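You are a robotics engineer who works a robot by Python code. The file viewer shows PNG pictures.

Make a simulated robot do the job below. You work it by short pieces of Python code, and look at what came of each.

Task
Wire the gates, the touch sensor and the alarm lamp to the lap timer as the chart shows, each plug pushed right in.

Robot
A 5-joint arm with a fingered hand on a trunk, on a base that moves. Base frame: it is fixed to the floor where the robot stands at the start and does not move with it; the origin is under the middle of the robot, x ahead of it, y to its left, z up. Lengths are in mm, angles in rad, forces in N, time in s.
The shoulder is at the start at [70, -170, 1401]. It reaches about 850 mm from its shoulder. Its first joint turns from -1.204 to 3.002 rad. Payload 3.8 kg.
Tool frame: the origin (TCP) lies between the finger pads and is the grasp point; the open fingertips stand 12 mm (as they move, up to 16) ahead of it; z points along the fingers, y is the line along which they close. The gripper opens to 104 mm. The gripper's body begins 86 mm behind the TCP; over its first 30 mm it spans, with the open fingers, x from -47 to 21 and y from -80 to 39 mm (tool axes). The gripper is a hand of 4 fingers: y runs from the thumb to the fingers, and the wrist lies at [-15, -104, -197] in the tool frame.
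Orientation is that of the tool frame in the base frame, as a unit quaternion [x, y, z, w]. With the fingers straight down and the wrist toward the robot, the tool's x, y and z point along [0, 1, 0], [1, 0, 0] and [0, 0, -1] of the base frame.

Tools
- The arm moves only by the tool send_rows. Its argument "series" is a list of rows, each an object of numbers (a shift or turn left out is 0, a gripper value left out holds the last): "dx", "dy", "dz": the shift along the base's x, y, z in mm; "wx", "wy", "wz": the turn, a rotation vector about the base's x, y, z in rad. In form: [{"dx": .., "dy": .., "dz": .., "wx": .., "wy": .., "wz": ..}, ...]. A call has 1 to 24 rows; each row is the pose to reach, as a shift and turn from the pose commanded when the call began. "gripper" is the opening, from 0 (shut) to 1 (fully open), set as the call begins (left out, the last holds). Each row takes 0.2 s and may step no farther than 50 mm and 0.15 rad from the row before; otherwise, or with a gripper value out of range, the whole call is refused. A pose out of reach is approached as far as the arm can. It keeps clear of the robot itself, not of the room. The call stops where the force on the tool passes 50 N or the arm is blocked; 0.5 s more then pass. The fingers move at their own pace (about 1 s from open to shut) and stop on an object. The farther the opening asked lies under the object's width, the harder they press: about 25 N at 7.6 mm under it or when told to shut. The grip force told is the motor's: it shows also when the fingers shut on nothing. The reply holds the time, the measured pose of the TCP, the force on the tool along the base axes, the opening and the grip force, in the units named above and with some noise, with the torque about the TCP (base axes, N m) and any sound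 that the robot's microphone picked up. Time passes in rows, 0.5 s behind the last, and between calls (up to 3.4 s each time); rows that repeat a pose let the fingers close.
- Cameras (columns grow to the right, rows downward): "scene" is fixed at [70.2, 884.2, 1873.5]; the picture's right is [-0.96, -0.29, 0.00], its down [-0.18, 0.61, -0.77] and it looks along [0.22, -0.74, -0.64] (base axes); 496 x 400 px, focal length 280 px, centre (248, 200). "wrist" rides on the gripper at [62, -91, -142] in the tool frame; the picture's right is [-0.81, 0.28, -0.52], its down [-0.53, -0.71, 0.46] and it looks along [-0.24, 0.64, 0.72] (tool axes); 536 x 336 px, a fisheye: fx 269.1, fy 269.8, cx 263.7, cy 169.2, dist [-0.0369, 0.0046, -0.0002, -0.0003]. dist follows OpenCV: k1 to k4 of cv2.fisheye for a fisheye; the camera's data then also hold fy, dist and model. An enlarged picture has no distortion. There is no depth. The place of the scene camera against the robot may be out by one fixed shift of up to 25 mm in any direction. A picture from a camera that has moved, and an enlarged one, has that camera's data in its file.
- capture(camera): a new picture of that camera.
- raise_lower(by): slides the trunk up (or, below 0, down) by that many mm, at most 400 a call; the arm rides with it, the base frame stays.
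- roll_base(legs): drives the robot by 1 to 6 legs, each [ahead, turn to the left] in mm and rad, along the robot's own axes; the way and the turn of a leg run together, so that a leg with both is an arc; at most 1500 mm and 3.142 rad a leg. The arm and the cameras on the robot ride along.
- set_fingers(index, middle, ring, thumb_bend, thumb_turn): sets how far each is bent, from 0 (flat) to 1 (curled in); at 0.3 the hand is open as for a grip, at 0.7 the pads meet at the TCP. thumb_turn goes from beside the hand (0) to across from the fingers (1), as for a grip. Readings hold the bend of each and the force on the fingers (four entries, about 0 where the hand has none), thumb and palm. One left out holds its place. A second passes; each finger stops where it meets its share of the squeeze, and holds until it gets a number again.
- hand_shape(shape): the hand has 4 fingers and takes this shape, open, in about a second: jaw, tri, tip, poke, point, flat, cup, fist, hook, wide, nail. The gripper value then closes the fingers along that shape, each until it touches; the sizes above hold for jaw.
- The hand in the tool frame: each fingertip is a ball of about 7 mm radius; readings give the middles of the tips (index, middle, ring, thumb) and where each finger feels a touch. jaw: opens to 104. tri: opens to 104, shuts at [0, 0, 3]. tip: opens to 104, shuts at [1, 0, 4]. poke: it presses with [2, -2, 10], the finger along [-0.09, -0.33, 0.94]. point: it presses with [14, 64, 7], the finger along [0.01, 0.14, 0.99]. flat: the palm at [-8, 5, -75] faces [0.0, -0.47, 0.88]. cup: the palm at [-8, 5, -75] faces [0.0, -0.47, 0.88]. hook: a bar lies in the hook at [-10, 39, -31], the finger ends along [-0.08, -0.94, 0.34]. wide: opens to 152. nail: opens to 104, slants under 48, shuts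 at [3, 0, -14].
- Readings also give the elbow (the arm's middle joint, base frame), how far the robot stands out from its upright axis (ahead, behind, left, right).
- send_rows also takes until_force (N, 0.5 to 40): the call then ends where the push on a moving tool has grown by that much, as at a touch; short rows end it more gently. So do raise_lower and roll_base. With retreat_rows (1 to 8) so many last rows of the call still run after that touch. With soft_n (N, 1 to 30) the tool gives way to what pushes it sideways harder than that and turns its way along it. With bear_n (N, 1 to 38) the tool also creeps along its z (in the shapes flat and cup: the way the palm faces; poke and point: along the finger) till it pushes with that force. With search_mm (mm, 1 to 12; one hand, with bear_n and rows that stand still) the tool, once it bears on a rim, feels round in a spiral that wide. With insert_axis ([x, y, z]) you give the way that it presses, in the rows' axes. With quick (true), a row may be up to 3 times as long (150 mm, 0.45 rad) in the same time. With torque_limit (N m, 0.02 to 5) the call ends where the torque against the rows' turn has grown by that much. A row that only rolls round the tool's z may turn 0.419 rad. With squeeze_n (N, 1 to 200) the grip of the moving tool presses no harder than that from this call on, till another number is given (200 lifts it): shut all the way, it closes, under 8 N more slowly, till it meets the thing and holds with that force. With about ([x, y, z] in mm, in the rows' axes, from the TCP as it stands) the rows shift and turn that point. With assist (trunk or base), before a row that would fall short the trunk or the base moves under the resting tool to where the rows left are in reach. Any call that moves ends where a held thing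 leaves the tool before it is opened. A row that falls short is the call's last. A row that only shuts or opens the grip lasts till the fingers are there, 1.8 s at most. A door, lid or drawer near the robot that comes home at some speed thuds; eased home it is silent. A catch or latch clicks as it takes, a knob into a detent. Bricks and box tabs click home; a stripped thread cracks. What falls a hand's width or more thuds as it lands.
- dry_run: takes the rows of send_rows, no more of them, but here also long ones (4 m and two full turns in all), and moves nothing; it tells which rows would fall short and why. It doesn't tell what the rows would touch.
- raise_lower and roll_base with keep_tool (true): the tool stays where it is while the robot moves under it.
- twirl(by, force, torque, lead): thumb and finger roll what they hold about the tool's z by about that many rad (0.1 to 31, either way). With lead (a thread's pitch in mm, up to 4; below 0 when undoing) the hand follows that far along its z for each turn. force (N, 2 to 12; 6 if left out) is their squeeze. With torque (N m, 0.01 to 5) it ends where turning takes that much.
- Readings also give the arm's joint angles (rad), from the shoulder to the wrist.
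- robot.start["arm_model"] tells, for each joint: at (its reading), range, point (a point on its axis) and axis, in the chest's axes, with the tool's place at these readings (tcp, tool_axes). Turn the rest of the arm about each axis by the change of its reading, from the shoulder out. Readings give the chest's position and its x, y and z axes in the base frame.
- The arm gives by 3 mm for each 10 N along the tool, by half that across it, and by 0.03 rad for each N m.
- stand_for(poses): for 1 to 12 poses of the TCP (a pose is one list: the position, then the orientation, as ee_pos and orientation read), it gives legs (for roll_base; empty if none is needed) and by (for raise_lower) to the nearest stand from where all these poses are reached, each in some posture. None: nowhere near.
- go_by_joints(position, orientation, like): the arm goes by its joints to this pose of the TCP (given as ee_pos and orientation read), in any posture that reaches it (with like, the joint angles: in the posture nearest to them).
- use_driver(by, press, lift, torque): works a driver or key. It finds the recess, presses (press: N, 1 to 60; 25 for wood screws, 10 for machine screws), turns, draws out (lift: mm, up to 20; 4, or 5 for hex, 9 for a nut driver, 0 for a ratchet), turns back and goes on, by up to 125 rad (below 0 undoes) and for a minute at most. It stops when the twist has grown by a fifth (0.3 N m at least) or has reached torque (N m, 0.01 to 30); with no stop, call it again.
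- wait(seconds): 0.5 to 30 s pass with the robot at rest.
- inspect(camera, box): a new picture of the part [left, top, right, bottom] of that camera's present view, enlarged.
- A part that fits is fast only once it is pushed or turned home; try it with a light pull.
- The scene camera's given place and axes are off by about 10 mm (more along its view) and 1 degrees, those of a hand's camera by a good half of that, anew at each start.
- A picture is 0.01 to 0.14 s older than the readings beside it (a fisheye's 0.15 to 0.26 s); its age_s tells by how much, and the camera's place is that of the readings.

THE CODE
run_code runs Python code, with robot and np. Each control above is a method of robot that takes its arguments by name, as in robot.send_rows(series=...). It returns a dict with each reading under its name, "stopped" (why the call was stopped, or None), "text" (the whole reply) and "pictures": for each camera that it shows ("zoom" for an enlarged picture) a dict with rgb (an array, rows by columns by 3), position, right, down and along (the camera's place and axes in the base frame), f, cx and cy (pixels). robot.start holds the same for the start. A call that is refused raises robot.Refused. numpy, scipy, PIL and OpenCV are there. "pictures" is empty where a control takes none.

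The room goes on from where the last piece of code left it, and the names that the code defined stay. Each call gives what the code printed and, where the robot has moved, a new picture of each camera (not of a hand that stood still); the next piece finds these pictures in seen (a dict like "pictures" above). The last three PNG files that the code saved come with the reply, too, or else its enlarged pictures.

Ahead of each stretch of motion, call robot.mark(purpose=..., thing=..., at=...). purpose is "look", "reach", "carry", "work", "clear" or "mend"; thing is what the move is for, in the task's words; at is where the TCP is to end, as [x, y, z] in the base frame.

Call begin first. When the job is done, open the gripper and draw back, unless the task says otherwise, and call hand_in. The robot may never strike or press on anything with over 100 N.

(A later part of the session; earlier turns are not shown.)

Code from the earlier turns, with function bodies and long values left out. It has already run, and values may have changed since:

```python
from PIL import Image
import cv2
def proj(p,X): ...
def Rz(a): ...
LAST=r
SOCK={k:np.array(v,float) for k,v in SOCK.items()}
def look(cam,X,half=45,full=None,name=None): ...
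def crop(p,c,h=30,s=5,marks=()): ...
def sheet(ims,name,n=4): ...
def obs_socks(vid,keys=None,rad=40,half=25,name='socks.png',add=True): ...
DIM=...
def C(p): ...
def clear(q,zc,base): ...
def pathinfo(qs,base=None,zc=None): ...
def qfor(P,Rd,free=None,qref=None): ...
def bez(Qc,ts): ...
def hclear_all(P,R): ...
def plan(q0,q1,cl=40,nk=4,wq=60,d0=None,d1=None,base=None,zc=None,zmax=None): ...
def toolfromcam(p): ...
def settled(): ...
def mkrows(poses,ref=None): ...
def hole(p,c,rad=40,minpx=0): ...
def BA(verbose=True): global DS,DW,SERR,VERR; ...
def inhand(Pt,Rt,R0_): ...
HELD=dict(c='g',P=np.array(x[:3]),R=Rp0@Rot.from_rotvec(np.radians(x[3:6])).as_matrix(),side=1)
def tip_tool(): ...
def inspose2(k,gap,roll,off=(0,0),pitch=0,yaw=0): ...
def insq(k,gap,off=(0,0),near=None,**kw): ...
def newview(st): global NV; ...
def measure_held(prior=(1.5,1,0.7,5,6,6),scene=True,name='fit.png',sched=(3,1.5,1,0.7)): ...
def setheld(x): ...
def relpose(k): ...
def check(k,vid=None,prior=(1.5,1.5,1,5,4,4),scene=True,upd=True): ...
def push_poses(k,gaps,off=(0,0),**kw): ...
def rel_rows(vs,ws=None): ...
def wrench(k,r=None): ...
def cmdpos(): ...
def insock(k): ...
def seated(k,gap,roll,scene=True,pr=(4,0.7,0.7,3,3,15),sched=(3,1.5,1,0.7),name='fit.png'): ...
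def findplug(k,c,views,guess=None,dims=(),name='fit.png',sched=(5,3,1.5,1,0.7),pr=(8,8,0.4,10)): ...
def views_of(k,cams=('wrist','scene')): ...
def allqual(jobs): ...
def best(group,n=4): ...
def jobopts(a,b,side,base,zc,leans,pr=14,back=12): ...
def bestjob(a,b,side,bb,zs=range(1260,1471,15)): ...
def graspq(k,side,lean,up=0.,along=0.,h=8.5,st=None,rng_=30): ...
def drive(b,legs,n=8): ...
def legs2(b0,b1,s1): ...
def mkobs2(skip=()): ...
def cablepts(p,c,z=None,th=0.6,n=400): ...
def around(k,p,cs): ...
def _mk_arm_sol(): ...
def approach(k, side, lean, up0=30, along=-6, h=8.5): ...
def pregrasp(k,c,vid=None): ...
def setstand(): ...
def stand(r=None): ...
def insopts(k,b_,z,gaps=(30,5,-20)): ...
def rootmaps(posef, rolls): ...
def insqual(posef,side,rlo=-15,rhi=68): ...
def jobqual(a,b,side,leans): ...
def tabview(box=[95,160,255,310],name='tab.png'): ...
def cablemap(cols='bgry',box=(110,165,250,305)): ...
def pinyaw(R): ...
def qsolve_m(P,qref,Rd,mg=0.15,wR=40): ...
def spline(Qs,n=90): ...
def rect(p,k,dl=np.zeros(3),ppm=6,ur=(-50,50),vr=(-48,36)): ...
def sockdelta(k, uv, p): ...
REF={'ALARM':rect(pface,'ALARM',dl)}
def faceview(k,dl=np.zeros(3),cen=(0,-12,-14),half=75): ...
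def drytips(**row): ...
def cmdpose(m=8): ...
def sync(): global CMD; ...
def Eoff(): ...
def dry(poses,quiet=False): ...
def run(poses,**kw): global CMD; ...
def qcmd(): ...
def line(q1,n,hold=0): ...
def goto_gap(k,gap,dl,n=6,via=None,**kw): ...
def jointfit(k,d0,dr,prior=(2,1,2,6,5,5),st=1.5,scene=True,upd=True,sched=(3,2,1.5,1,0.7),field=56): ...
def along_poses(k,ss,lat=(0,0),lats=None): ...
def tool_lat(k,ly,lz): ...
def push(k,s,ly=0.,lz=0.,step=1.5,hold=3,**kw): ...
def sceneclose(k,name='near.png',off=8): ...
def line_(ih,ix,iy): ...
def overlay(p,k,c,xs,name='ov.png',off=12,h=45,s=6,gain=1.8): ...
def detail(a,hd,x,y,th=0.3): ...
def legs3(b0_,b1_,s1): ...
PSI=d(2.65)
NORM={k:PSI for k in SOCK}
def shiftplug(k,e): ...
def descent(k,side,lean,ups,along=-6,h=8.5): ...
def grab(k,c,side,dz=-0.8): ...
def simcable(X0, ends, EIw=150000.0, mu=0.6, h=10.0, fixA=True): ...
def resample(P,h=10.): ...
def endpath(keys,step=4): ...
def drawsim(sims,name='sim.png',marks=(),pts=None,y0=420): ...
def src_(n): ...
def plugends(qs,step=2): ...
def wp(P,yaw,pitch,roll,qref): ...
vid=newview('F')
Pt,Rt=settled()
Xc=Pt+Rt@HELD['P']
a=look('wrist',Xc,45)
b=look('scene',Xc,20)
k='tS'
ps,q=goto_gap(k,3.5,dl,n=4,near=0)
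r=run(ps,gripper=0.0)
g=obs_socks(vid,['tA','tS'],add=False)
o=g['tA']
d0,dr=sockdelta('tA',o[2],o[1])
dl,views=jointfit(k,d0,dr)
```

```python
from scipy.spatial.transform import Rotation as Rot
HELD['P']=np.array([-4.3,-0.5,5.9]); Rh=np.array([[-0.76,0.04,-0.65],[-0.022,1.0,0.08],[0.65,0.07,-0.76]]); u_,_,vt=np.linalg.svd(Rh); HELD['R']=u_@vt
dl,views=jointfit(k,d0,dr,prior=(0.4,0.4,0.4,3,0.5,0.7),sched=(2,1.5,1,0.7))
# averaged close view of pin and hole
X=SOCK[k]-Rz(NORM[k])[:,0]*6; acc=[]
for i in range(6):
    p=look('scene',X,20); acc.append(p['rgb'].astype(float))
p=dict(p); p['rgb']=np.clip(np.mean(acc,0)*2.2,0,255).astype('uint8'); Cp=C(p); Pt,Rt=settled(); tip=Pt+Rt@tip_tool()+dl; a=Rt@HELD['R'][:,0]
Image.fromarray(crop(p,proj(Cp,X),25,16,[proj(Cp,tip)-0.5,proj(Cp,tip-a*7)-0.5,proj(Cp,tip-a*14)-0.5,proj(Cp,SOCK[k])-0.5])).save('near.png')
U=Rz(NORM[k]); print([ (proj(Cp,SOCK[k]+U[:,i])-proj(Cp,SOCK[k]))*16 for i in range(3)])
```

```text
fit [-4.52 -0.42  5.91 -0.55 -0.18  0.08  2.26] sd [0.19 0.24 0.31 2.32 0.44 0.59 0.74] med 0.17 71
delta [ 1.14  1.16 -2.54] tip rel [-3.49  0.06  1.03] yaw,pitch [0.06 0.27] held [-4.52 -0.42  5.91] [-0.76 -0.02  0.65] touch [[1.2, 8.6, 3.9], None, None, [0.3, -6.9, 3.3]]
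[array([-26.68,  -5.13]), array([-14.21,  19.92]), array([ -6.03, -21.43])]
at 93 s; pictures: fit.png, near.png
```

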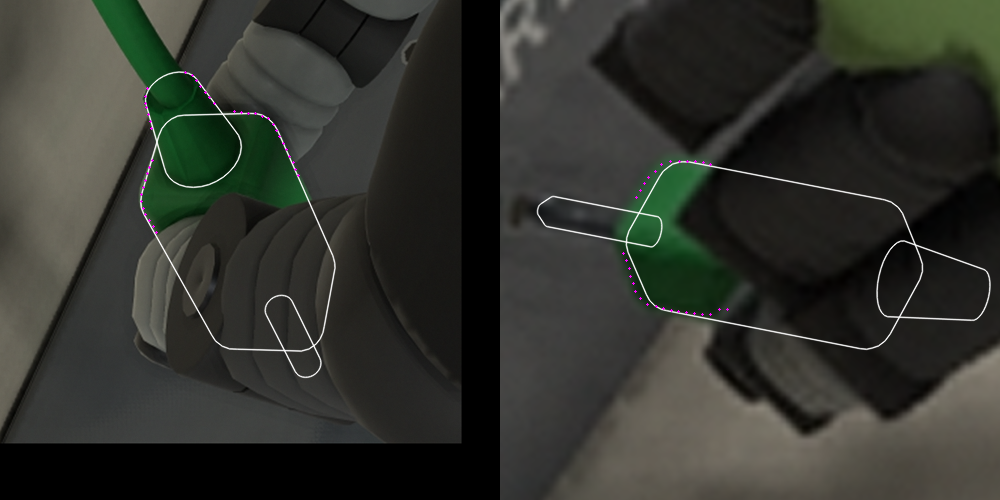

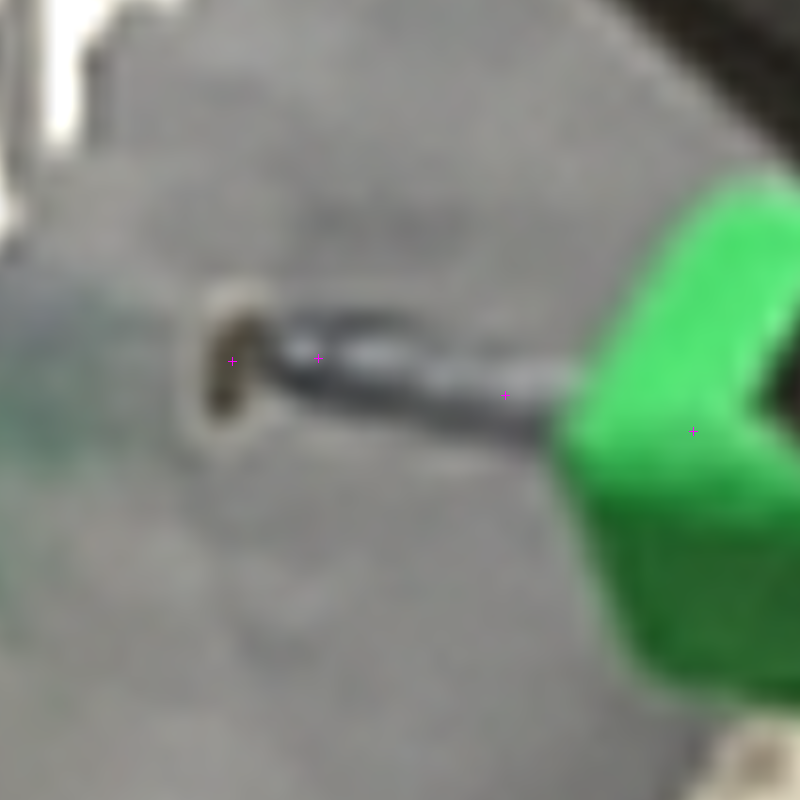

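```python
robot.mark(purpose='work',thing='push the green plug into the timer START socket',at=(CMD[0]+Rz(PSI)[:,0]*16).round().tolist())
ps=along_poses(k,[0.3,1.2,2.5,4,5.5,7,8.5,10],lat=(-0.2,-1.0))
r=run(ps+[ps[-1]]*2,until_force=6); wrench(k)
p=sceneclose(k)
g=obs_socks(vid,['tA'],add=False)
```

```text
{'t': 94.9, 'stopped': "stopped in row 9: the force on the tool changed by as much as was asked; the commanded pose now lies on the row's line, as far along as the tool got", 'ee_pos': [821.9, -3.2, 845.7], 'wrist_force': [-2.0, -0.3, -0.6], 'width': 9.9, 'grip_force': 25.3, 'joint angles': [-0.665, 1.234, 0.0, 1.649, 0.0, -0.084, 0.271], 'chest position': [167.5, -10.0, 1291.4]}
SHORT/STOP
settled [822.11  -1.88 844.94] minus cmd [-1.04  0.85 -0.3 ] [0. 0. 0.]
force on plug (n,ytool,ztool) [ 2.01  0.2  -0.6 ] moment at pin Nmm [8. 3. 8.] tips [0.5, 11.9, 3.6] [0.0, -11.3, 2.5] ff 23.7 23.8
tA res px [ 1.08 16.12] mm [0.09 1.28] size [5.89 7.47]
at 95 s; pictures: scene, wrist, near.png, socks.png
```

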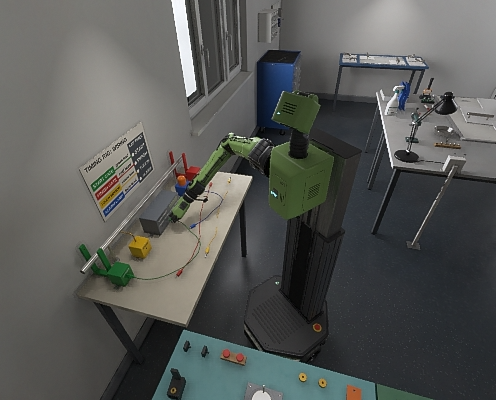

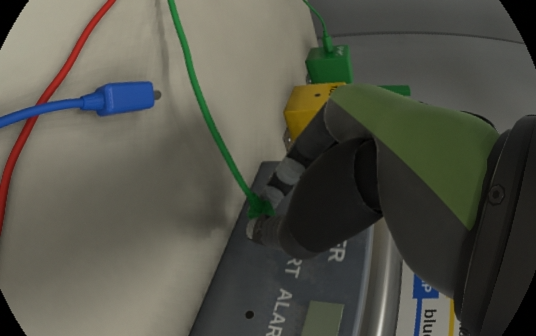

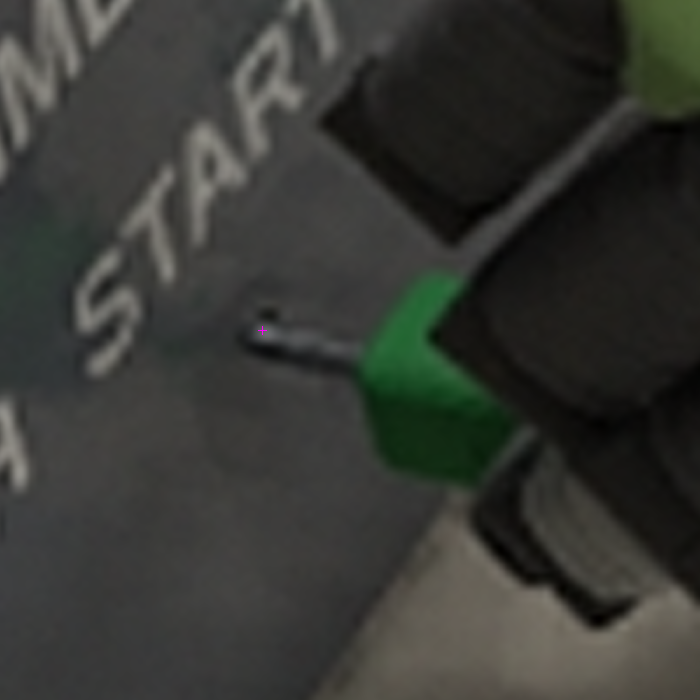

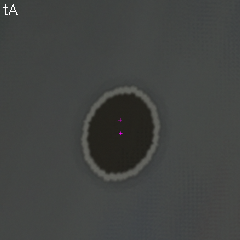

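```python
o=g['tA']; d0,dr=sockdelta('tA',o[2],o[1]); print(d0,dr)
dl,views=jointfit(k,d0,dr,prior=(0.8,0.6,0.8,3,2,2),sched=(2,1.5,1,0.7),upd=False)
def pinview(k,dl=None,n=6,gain=2.2,off=6,name='near.png'):
    X=SOCK[k]-Rz(NORM[k])[:,0]*off; acc=[]
    for i in range(n):
        p=look('scene',X,20); acc.append(p['rgb'].astype(float))
    p=dict(p); p['rgb']=np.clip(np.mean(acc,0)*gain,0,255).astype('uint8'); Cp=C(p); mk=[proj(Cp,SOCK[k])-0.5]
    if dl is not None:
        Pt,Rt=settled(); tip=Pt+Rt@tip_tool()+dl; a=Rt@HELD['R'][:,0]; mk+=[proj(Cp,tip-a*s)-0.5 for s in (0,7)]
    Image.fromarray(crop(p,proj(Cp,X),25,16,mk)).save(name)
    U=Rz(NORM[k]); print([ ((proj(Cp,SOCK[k]+U[:,i])-proj(Cp,SOCK[k]))*16).round(1) for i in range(3)])
pinview(k,dl)
```

```text
[-0.38  0.97 -0.35] [ 0.9  0.2 -0.4]
fit [-4.26  0.07  5.83  0.47 -0.77  0.01  0.55] sd [0.3  0.34 0.51 2.35 0.91 1.08 0.8 ] med 0.09 72
delta [ 0.12  1.08 -0.57] tip rel [0.   2.39 1.61] yaw,pitch [0.26 0.76] held [-4.26  0.07  5.83] [-0.77 -0.02  0.64] touch [[1.3, 7.4, 4.1], None, None, [-0.1, -6.1, 3.2]]
[array([-26.7,  -5.1]), array([-14.2,  19.9]), array([ -6. , -21.4])]
at 95 s; pictures: fit.png, near.png
```

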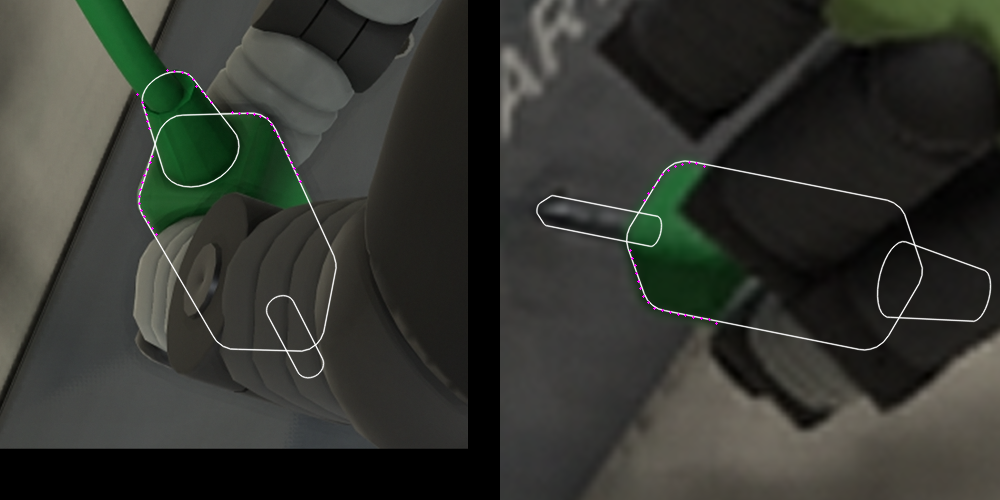

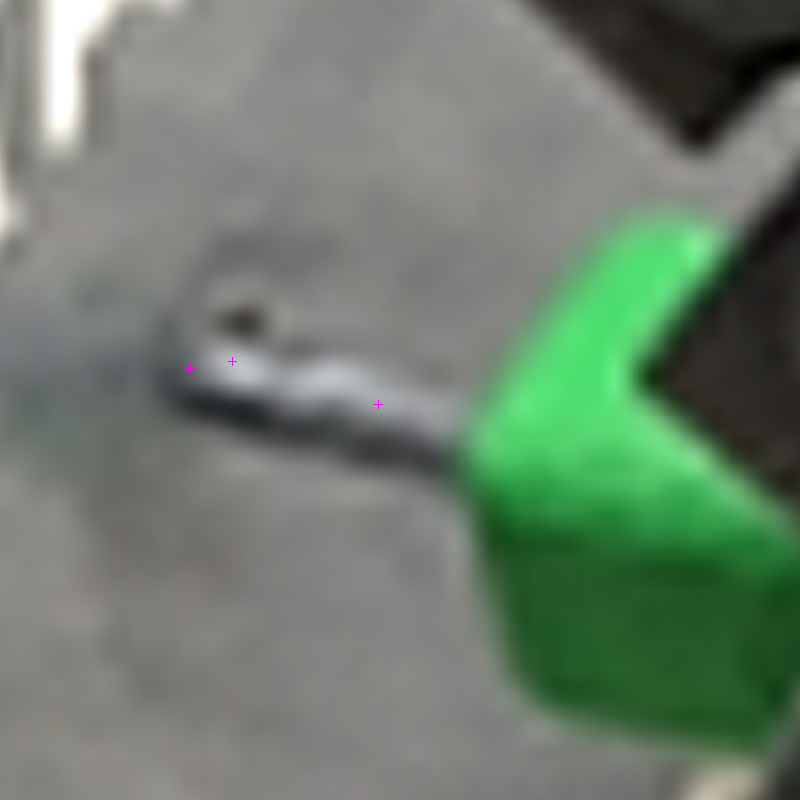

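```python
robot.mark(purpose='work',thing='push the green plug into the timer START socket',at=(CMD[0]+Rz(PSI)[:,0]*14).round().tolist())
ps=along_poses(k,[-0.3,-0.3,-0.2],lats=[np.array([-2.4,-1.6])*t for t in (0.35,0.7,1)])
r=run(ps+[ps[-1]]*2); wrench(k)
g=obs_socks(vid,['tA'],add=False)
o=g['tA']; d0,dr=sockdelta('tA',o[2],o[1]); print(d0,dr)
dl,views=jointfit(k,d0,dr,prior=(0.8,0.6,0.8,3,2,2),sched=(2,1.5,1,0.7),upd=False)
pinview(k,dl)
```

```text
{'t': 96.0, 'stopped': None, 'ee_pos': [821.8, -4.8, 845.2], 'wrist_force': [-2.9, 0.4, 0.4], 'width': 9.9, 'grip_force': 25.6, 'joint angles': [-0.67, 1.239, 0.0, 1.653, 0.0, -0.091, 0.271], 'chest position': [167.8, -9.8, 1291.4]}
settled [822.69  -2.63 844.08] minus cmd [-0.37  2.5   0.45] [-0.2  -0.02 -0.02]
force on plug (n,ytool,ztool) [ 2.88 -0.52  0.41] moment at pin Nmm [ 13.   3. -27.] tips [0.5, 11.9, 3.6] [0.0, -11.3, 2.5] ff 23.9 23.6
tA res px [ 2.01 10.02] mm [0.16 0.79] size [5.84 7.39]
[-0.27  0.57 -0.31] [ 0.89  0.21 -0.4 ]
fit [-4.65 -0.14  5.75  0.11 -1.36  1.56 -0.06] sd [0.31 0.35 0.51 2.36 0.92 1.04 0.8 ] med 0.12 72
delta [-0.32  0.56 -0.29] tip rel [0.31 1.71 1.56] yaw,pitch [1.85 1.18] held [-4.65 -0.14  5.75] [-0.78  0.01  0.63] touch [[0.8, 8.2, 3.0], None, None, [-0.7, -5.7, 2.8]]
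[array([-26.7,  -5.1]), array([-14.2,  19.9]), array([ -6. , -21.4])]
at 96 s; pictures: scene, wrist, socks.png, fit.png, near.png
```

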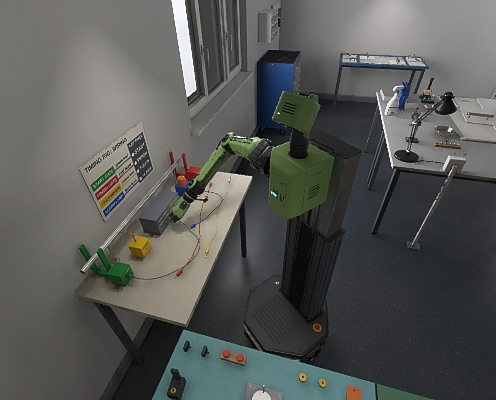

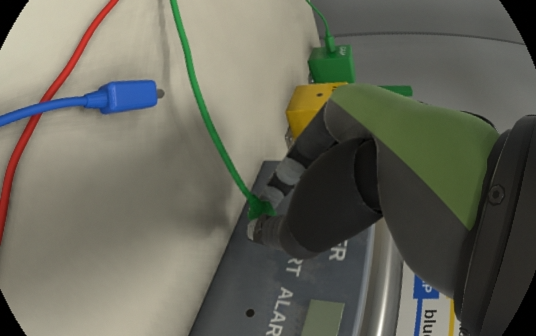

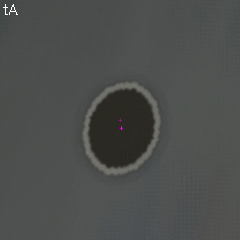

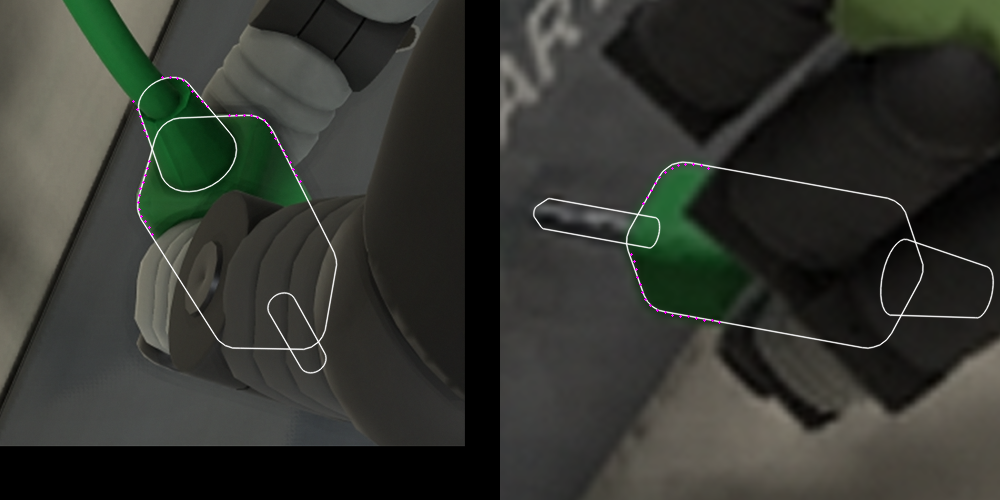

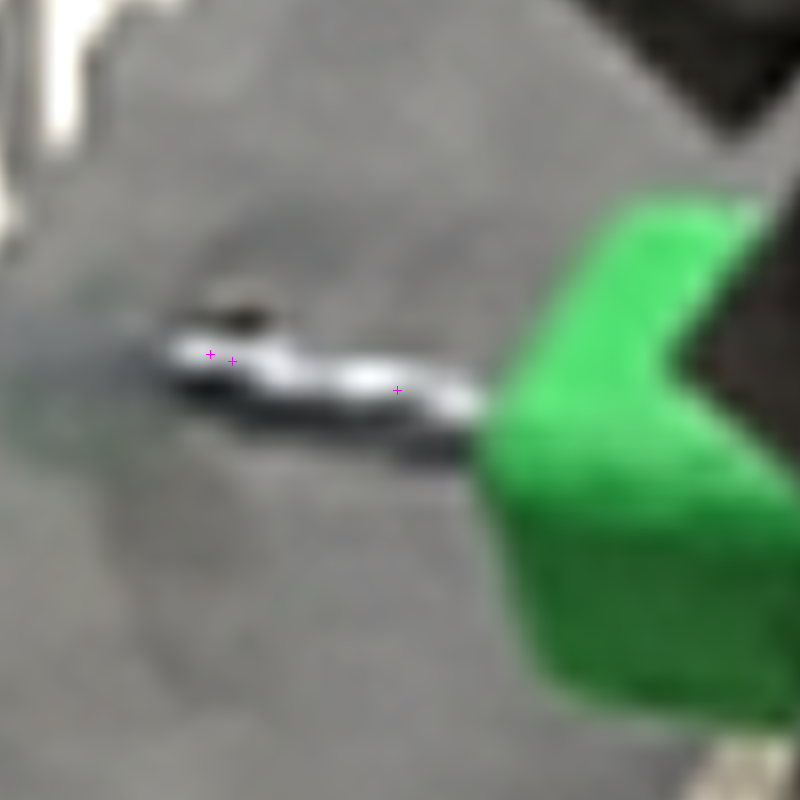

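```python
robot.mark(purpose='mend',thing='green plug: ease the pin off the face and line it up',at=(CMD[0]-Rz(PSI)[:,0]*3.2).round().tolist())
ps=along_poses(k,[-1.6,-3.2],lats=[np.array([-0.1,-0.3])*t for t in (0.5,1)])
r=run(ps+[ps[-1]]*1); wrench(k)
g=obs_socks(vid,['tA'],add=False)
o=g['tA']; d0,dr=sockdelta('tA',o[2],o[1]); print(d0,dr)
dl,views=jointfit(k,d0,dr,prior=(0.8,0.6,0.8,3,2,2),sched=(2,1.5,1,0.7),upd=False)
pinview(k,dl)
```

```text
{'t': 96.8, 'stopped': None, 'ee_pos': [820.2, -4.8, 844.0], 'wrist_force': [-0.2, -0.2, -0.3], 'width': 9.1, 'grip_force': 11.1, 'joint angles': [-0.675, 1.239, 0.0, 1.66, 0.0, -0.105, 0.265], 'chest position': [168.0, -9.6, 1290.6]}
settled [820.15  -3.23 842.68] minus cmd [ 0.28  2.12 -0.65] [ 0.13 -0.12  0.04]
force on plug (n,ytool,ztool) [ 0.21  0.18 -0.31] moment at pin Nmm [19. 13.  7.] tips [1.1, 11.4, 3.6] [-0.6, -11.2, 2.5] ff 13.0 12.9
tA res px [ 2.58 -5.29] mm [ 0.21 -0.42] size [5.87 7.36]
[ 0.05 -0.4  -0.09] [ 0.9   0.21 -0.39]
fit [-4.85  0.2   6.08 -0.17 -0.23  3.82  0.75] sd [0.33 0.36 0.52 2.41 1.1  1.07 0.82] med 0.33 72
delta [ 0.72 -0.24 -0.38] tip rel [-0.94  1.82 -0.71] yaw,pitch [ 4.03 -0.13] held [-4.85  0.2   6.08] [-0.76  0.05  0.65] touch [[1.9, 8.2, 3.6], None, None, [0.4, -6.4, 3.1]]
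[array([-26.7,  -5.1]), array([-14.2,  19.9]), array([ -6. , -21.4])]
at 97 s; pictures: scene, wrist, socks.png, fit.png, near.png
```

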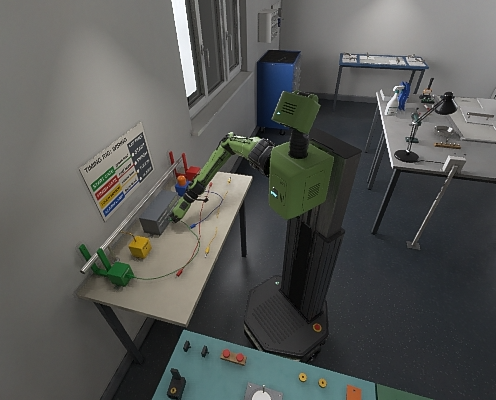

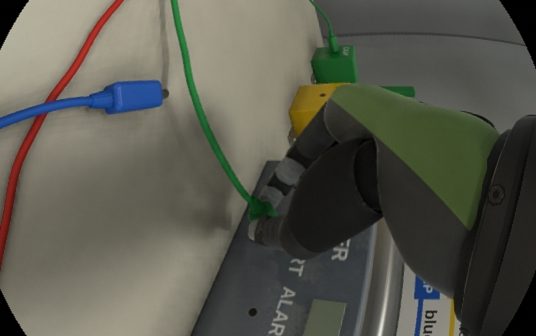

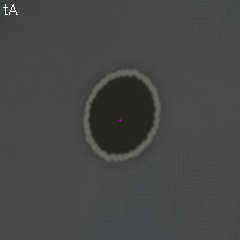

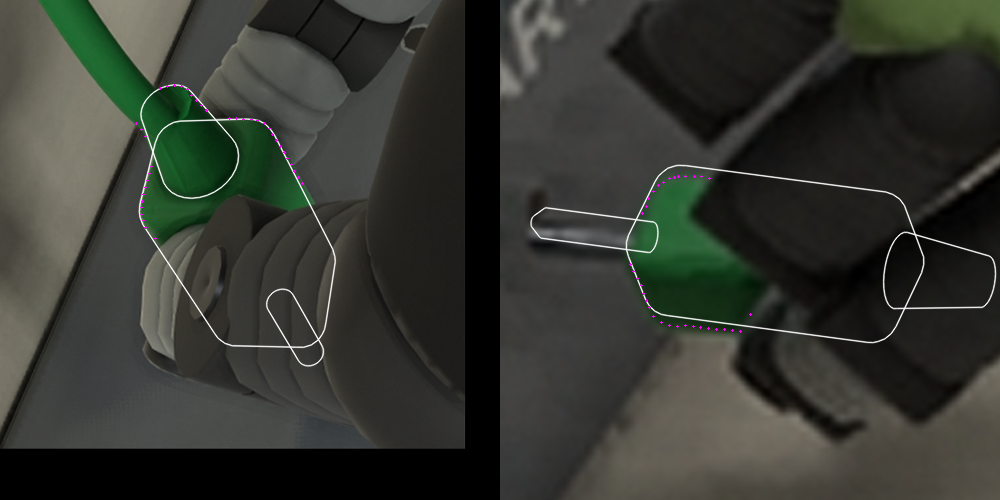

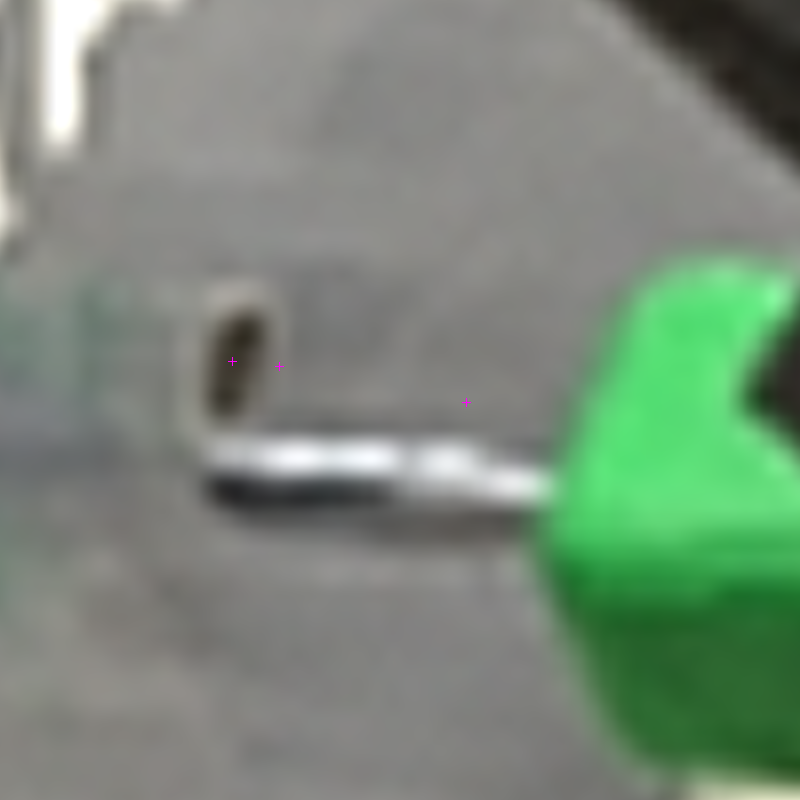

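```python
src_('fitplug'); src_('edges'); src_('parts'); print(DIM)
for i in range(2):
    dl,views=jointfit(k,d0,dr,prior=(1.5,1.5,1.5,5,5,5),sched=(4,3,2,1.5,1,0.7),upd=True)
pinview(k,dl)
```

```text
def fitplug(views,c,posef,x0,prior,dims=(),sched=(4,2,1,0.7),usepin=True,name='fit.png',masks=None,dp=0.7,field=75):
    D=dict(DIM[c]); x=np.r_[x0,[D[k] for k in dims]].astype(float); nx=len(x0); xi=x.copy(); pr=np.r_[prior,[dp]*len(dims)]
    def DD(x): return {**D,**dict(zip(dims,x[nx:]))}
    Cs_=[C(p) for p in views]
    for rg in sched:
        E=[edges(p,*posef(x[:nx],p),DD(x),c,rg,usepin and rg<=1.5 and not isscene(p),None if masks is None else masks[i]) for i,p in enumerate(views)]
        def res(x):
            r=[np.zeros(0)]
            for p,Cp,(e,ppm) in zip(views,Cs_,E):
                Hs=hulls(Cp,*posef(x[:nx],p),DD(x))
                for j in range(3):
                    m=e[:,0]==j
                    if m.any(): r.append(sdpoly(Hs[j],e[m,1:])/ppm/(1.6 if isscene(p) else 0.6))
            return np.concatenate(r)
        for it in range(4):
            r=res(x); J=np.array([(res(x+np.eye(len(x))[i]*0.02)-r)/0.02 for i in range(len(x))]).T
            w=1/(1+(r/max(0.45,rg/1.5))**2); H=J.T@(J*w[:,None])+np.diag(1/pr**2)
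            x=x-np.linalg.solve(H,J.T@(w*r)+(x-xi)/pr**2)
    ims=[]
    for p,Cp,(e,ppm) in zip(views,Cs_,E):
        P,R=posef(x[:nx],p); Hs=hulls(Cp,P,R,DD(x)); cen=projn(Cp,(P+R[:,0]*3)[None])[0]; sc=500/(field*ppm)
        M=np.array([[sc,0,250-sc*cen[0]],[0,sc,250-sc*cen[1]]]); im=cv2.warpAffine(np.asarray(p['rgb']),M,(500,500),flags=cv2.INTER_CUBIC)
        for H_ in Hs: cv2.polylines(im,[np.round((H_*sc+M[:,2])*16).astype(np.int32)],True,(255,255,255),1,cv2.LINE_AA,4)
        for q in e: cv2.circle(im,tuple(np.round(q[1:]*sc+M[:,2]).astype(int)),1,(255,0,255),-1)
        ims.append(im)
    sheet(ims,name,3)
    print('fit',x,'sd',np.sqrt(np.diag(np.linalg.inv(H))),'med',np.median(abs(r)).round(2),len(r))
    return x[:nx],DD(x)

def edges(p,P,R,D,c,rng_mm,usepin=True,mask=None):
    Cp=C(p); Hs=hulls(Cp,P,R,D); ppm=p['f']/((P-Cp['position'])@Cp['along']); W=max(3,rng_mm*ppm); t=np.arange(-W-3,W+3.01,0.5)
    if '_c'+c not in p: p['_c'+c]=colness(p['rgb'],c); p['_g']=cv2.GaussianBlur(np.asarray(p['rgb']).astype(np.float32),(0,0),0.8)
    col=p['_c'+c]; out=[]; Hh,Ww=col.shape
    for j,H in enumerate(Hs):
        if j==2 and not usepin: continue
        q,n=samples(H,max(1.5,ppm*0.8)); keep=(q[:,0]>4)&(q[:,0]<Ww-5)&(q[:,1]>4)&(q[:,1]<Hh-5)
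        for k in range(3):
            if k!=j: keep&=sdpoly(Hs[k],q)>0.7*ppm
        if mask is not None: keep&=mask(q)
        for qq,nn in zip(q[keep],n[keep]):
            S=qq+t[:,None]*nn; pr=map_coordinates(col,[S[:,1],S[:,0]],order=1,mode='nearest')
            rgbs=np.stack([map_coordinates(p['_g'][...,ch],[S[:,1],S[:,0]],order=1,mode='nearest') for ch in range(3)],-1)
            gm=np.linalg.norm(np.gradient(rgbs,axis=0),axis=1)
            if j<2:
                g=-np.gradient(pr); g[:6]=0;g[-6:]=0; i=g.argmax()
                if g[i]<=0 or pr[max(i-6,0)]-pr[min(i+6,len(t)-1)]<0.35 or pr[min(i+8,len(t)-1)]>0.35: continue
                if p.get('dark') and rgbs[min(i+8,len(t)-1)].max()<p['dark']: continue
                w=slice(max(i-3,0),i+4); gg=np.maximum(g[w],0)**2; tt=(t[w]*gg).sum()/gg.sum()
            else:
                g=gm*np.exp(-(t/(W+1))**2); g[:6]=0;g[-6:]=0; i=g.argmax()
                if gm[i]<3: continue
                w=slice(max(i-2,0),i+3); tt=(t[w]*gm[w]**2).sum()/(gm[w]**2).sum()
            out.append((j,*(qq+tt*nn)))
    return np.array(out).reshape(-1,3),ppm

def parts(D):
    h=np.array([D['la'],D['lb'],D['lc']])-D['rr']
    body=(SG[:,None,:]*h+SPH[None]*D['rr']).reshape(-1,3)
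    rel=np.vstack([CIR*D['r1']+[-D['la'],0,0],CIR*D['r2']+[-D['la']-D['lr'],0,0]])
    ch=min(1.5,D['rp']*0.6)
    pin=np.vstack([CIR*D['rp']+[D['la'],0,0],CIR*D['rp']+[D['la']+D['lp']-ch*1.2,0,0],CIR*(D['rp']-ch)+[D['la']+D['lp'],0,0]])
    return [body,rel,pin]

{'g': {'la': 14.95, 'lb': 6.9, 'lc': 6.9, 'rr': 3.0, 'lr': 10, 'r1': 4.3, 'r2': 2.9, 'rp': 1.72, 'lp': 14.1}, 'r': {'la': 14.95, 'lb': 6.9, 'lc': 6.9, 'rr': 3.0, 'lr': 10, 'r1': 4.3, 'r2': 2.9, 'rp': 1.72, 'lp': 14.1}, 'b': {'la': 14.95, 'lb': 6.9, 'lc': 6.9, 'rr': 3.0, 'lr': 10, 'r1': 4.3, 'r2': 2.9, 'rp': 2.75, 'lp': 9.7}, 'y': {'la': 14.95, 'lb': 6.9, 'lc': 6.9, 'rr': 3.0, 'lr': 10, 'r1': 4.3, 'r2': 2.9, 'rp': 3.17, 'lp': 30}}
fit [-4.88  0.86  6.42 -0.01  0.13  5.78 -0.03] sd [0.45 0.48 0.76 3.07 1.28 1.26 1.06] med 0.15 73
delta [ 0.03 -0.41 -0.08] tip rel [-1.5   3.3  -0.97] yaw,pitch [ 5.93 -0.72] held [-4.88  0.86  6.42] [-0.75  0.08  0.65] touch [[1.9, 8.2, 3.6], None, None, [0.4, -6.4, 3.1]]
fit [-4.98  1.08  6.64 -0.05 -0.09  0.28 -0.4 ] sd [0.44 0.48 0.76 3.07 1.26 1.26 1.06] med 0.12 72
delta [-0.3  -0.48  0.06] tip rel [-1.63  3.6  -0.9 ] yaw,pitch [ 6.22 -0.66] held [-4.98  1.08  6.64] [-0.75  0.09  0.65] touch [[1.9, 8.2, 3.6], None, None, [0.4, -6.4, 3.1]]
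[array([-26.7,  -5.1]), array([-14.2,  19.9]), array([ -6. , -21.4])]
at 97 s; pictures: fit.png, near.png
```

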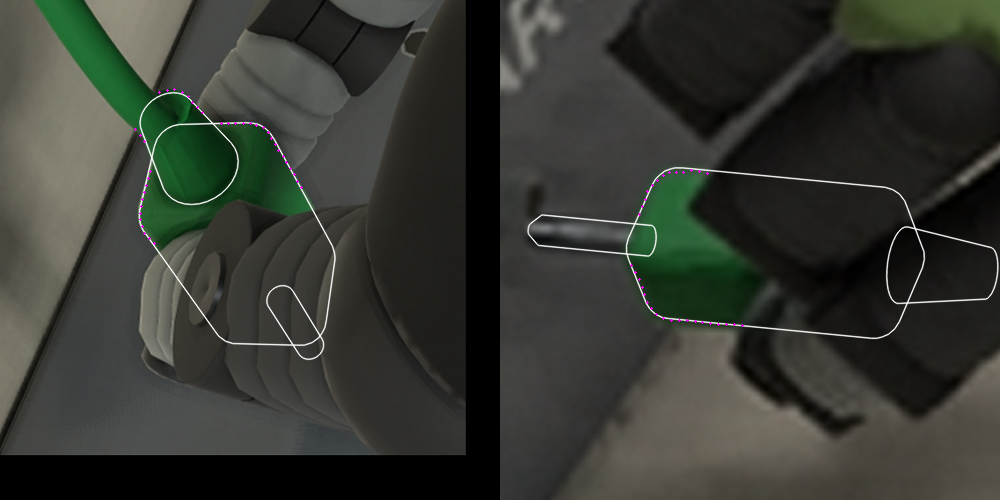

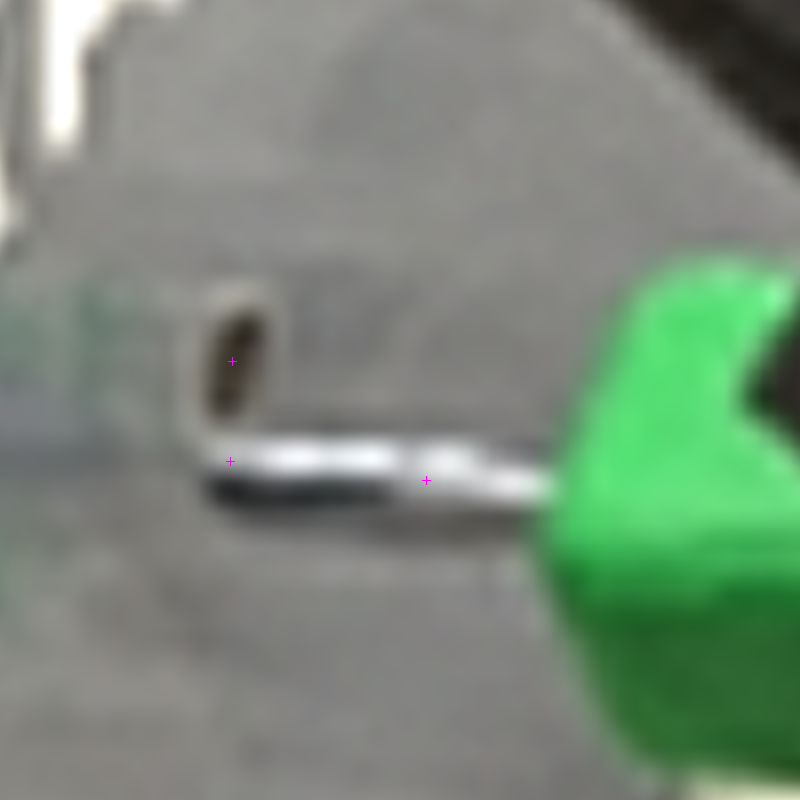

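```python
robot.mark(purpose='mend',thing='green plug: line the pin up with the START socket',at=(CMD[0]+[0,-3.6,0.9]).round().tolist())
ps=along_poses(k,[-0.2,-0.2],lats=[np.array([-3.7,0.9])*t for t in (0.5,1)])
r=run(ps+[ps[-1]]*1); wrench(k)
def measure(k,ref,upd=True,prior=(1.5,1.5,1.5,5,5,5)):
    global dl,views,d0,dr
    g=obs_socks(vid,[ref],add=False); o=g[ref]; d0,dr=sockdelta(ref,o[2],o[1])
    dl,views=jointfit(k,d0,dr,prior=prior,sched=(4,3,2,1.5,1,0.7),upd=upd); pinview(k,dl)
measure(k,'tA')
```

```text
{'t': 97.8, 'stopped': None, 'ee_pos': [819.9, -8.1, 844.2], 'wrist_force': [-0.1, 0.4, -0.2], 'width': 9.2, 'grip_force': 11.2, 'joint angles': [-0.696, 1.269, 0.0, 1.677, 0.0, -0.134, 0.279], 'chest position': [168.0, -9.7, 1290.2]}
settled [820.63  -7.66 843.32] minus cmd [ 0.8   1.34 -0.94] [ 0.12 -0.04 -0.06]
force on plug (n,ytool,ztool) [ 0.08 -0.42 -0.17] moment at pin Nmm [-12. -31.  -6.] tips [1.1, 11.4, 3.6] [0.2, -11.1, 2.8] ff 10.5 10.5
tA res px [-2.39 11.24] mm [-0.2   0.92] size [5.83 7.26]
fit [-4.53  0.62  6.42 -2.31 -0.96  1.33 -1.  ] sd [0.44 0.49 0.76 3.03 1.15 1.18 1.07] med 0.09 70
delta [-1.1   0.58  0.35] tip rel [-2.66  0.38  0.09] yaw,pitch [ 7.57 -0.23] held [-4.53  0.62  6.42] [-0.76  0.11  0.64] touch [[1.4, 8.2, 3.7], None, None, [0.7, -5.1, 2.8]]
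[array([-26.7,  -5.1]), array([-14.2,  19.9]), array([ -6. , -21.4])]
at 98 s; pictures: scene, wrist, socks.png, fit.png, near.png
```

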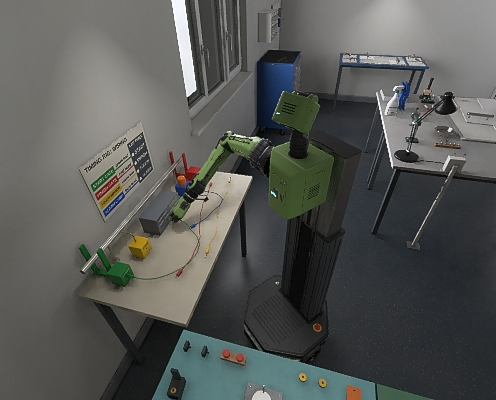

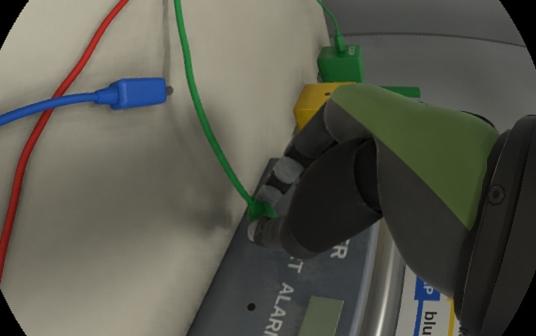

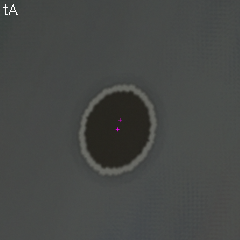

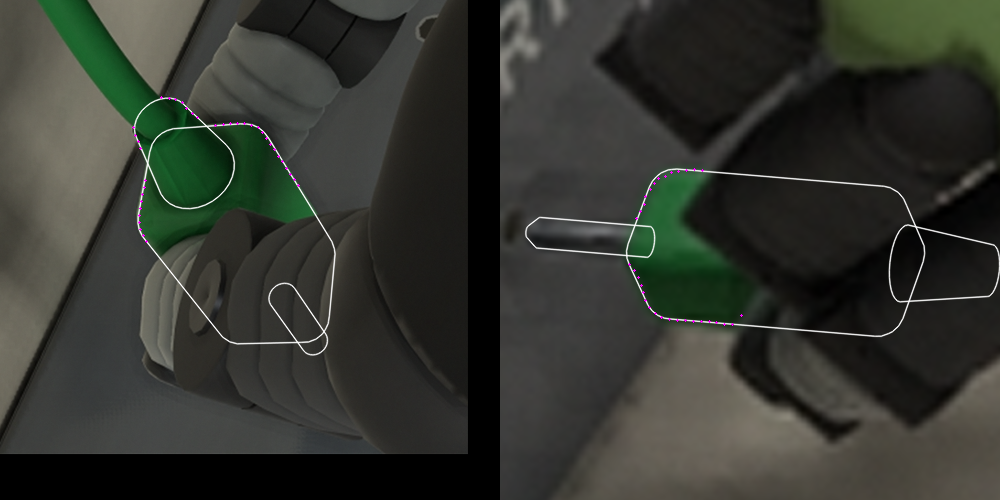

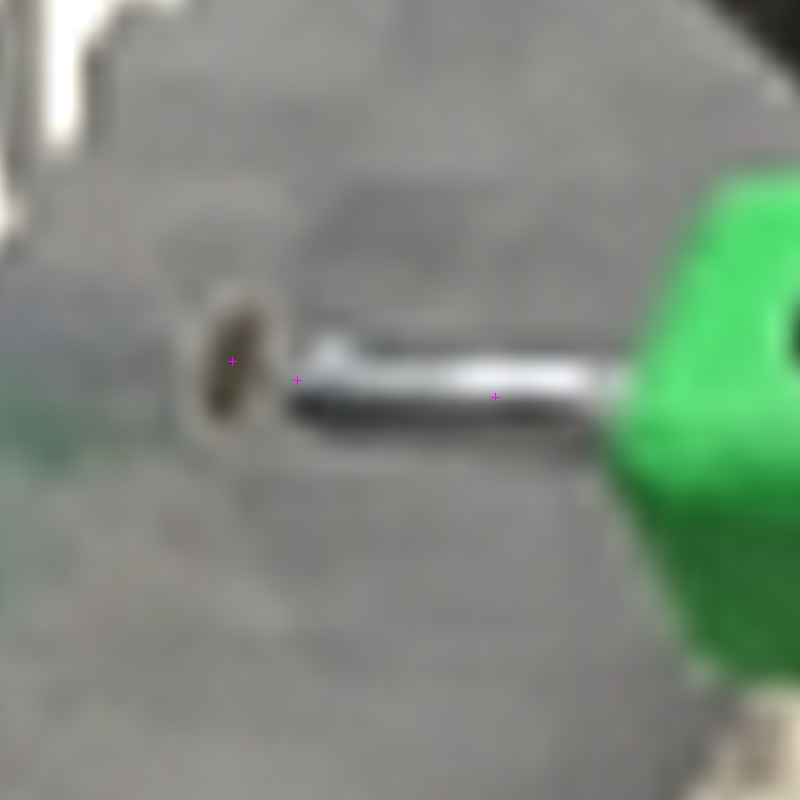

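```python
robot.mark(purpose='work',thing='push the green plug into the timer START socket',at=(CMD[0]+Rz(PSI)[:,0]*17).round().tolist())
ss=[0.6,1.6,2.6,3.6,4.6,5.6,6.6,7.6,8.6,9.6]; ly=[-0.6,-0.7,-0.7,-0.7,-0.7,-0.5,0.2,1.0,1.8,2.4]
ps=along_poses(k,ss,lats=[np.array([y,-0.1]) for y in ly])
r=run(ps+[ps[-1]]*2,until_force=4); wrench(k)
measure(k,'tA')
```

```text
{'t': 99.8, 'stopped': "stopped in row 8: the force on the tool changed by as much as was asked; the commanded pose now lies on the row's line, as far along as the tool got", 'ee_pos': [823.7, -9.7, 845.0], 'wrist_force': [-4.0, 0.4, -0.7], 'width': 9.8, 'grip_force': 19.8, 'joint angles': [-0.684, 1.257, 0.0, 1.649, 0.0, -0.093, 0.276], 'chest position': [167.3, -10.0, 1290.2]}
SHORT/STOP
settled [822.81  -7.93 842.98] minus cmd [-2.32  2.13 -1.43] [0. 0. 0.]
force on plug (n,ytool,ztool) [ 3.98 -0.62 -0.67] moment at pin Nmm [-25.  -9. -20.] tips [0.7, 11.7, 4.8] [2.2, -10.9, 2.9] ff 19.7 18.8
tA res px [-4.42  5.79] mm [-0.36  0.47] size [5.85 7.25]
fit [-3.67  0.41  6.2   2.69  0.27 -8.68 -0.27] sd [0.44 0.51 0.79 3.27 1.2  1.49 1.05] med 0.08 68
delta [-0.27  0.43  0.32] tip rel [-0.23 -4.58 -0.06] yaw,pitch [-0.82  0.92] held [-3.67  0.41  6.2 ] [-0.77 -0.04  0.63] touch [[1.2, 8.2, 4.0], None, None, [1.3, -5.9, 2.7]]
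[array([-26.7,  -5.1]), array([-14.2,  19.9]), array([ -6. , -21.4])]
at 100 s; pictures: scene, wrist, socks.png, fit.png, near.png
```

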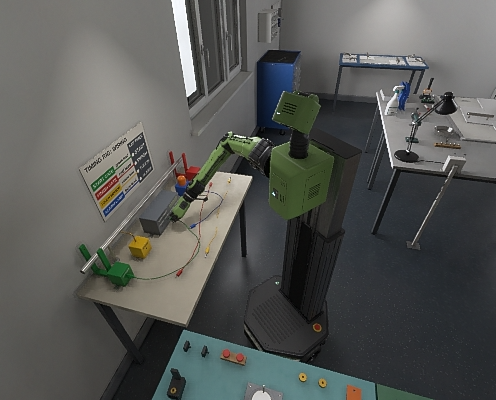

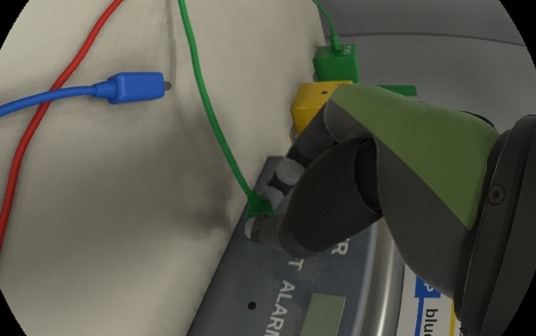

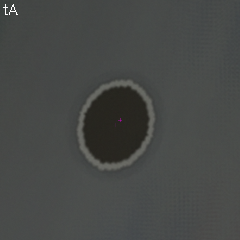

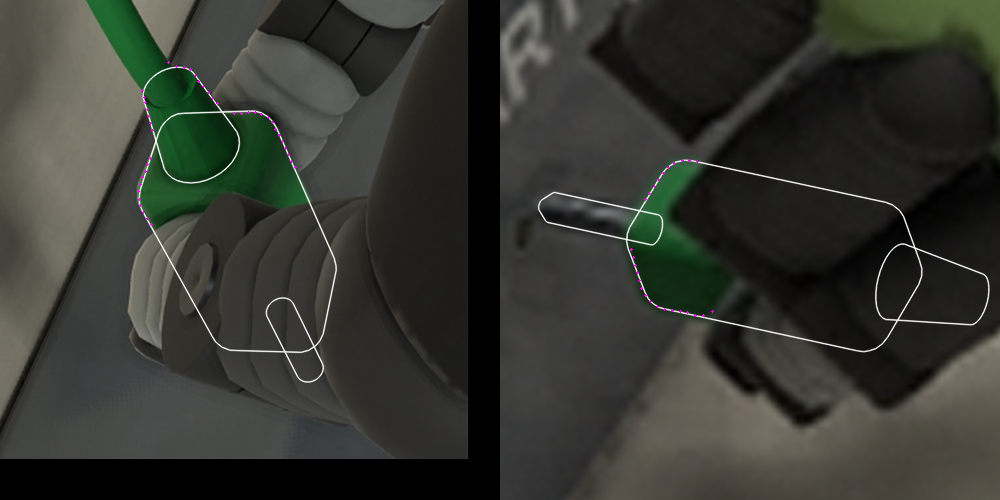

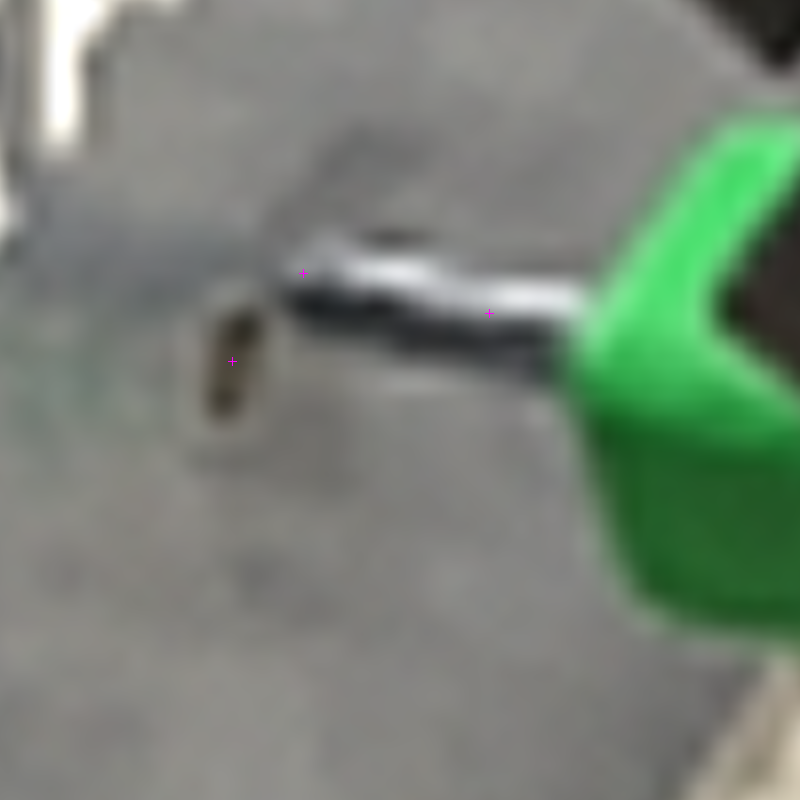

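```python
robot.mark(purpose='mend',thing='green plug: line the pin up with the START socket',at=(CMD[0]+[-4.5,4.8,-0.3]).round().tolist())
ps=along_poses(k,[-2.2,-4.2,-4.8,-4.8],lats=[np.array(v) for v in ((0,0),(0.4,0),(2.8,-0.2),(5.0,-0.3))])
r=run(ps+[ps[-1]]*1,squeeze_n=25); wrench(k)
measure(k,'tA')
```

```text
{'t': 101.0, 'stopped': None, 'ee_pos': [819.7, -6.0, 845.0], 'wrist_force': [0.8, -0.5, 0.5], 'width': 9.2, 'grip_force': 10.7, 'joint angles': [-0.681, 1.25, 0.0, 1.667, 0.0, -0.115, 0.276], 'chest position': [168.3, -9.1, 1290.2]}
settled [820.92  -5.16 842.16] minus cmd [ 0.82  0.12 -1.95] [ 0.22 -0.02 -0.35]
force on plug (n,ytool,ztool) [-0.78  0.56  0.48] moment at pin Nmm [-11. -43.  27.] tips [0.7, 11.7, 4.8] [0.9, -10.9, 3.1] ff 10.2 10.2
tA res px [-7.85  1.89] mm [-0.63  0.15] size [5.85 7.29]
fit [-3.92  0.58  6.69  1.38  1.02  0.09 -0.21] sd [0.43 0.49 0.78 3.04 1.15 1.49 1.05] med 0.1 74
delta [-0.03  0.29  0.61] tip rel [-1.24 -1.95 -1.32] yaw,pitch [-1.2  -0.08] held [-3.92  0.58  6.69] [-0.76 -0.04  0.65] touch [[0.3, 7.6, 4.6], None, None, [0.2, -6.3, 2.3]]
[array([-26.7,  -5.1]), array([-14.2,  19.9]), array([ -6. , -21.4])]
at 101 s; pictures: scene, wrist, socks.png, fit.png, near.png
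```

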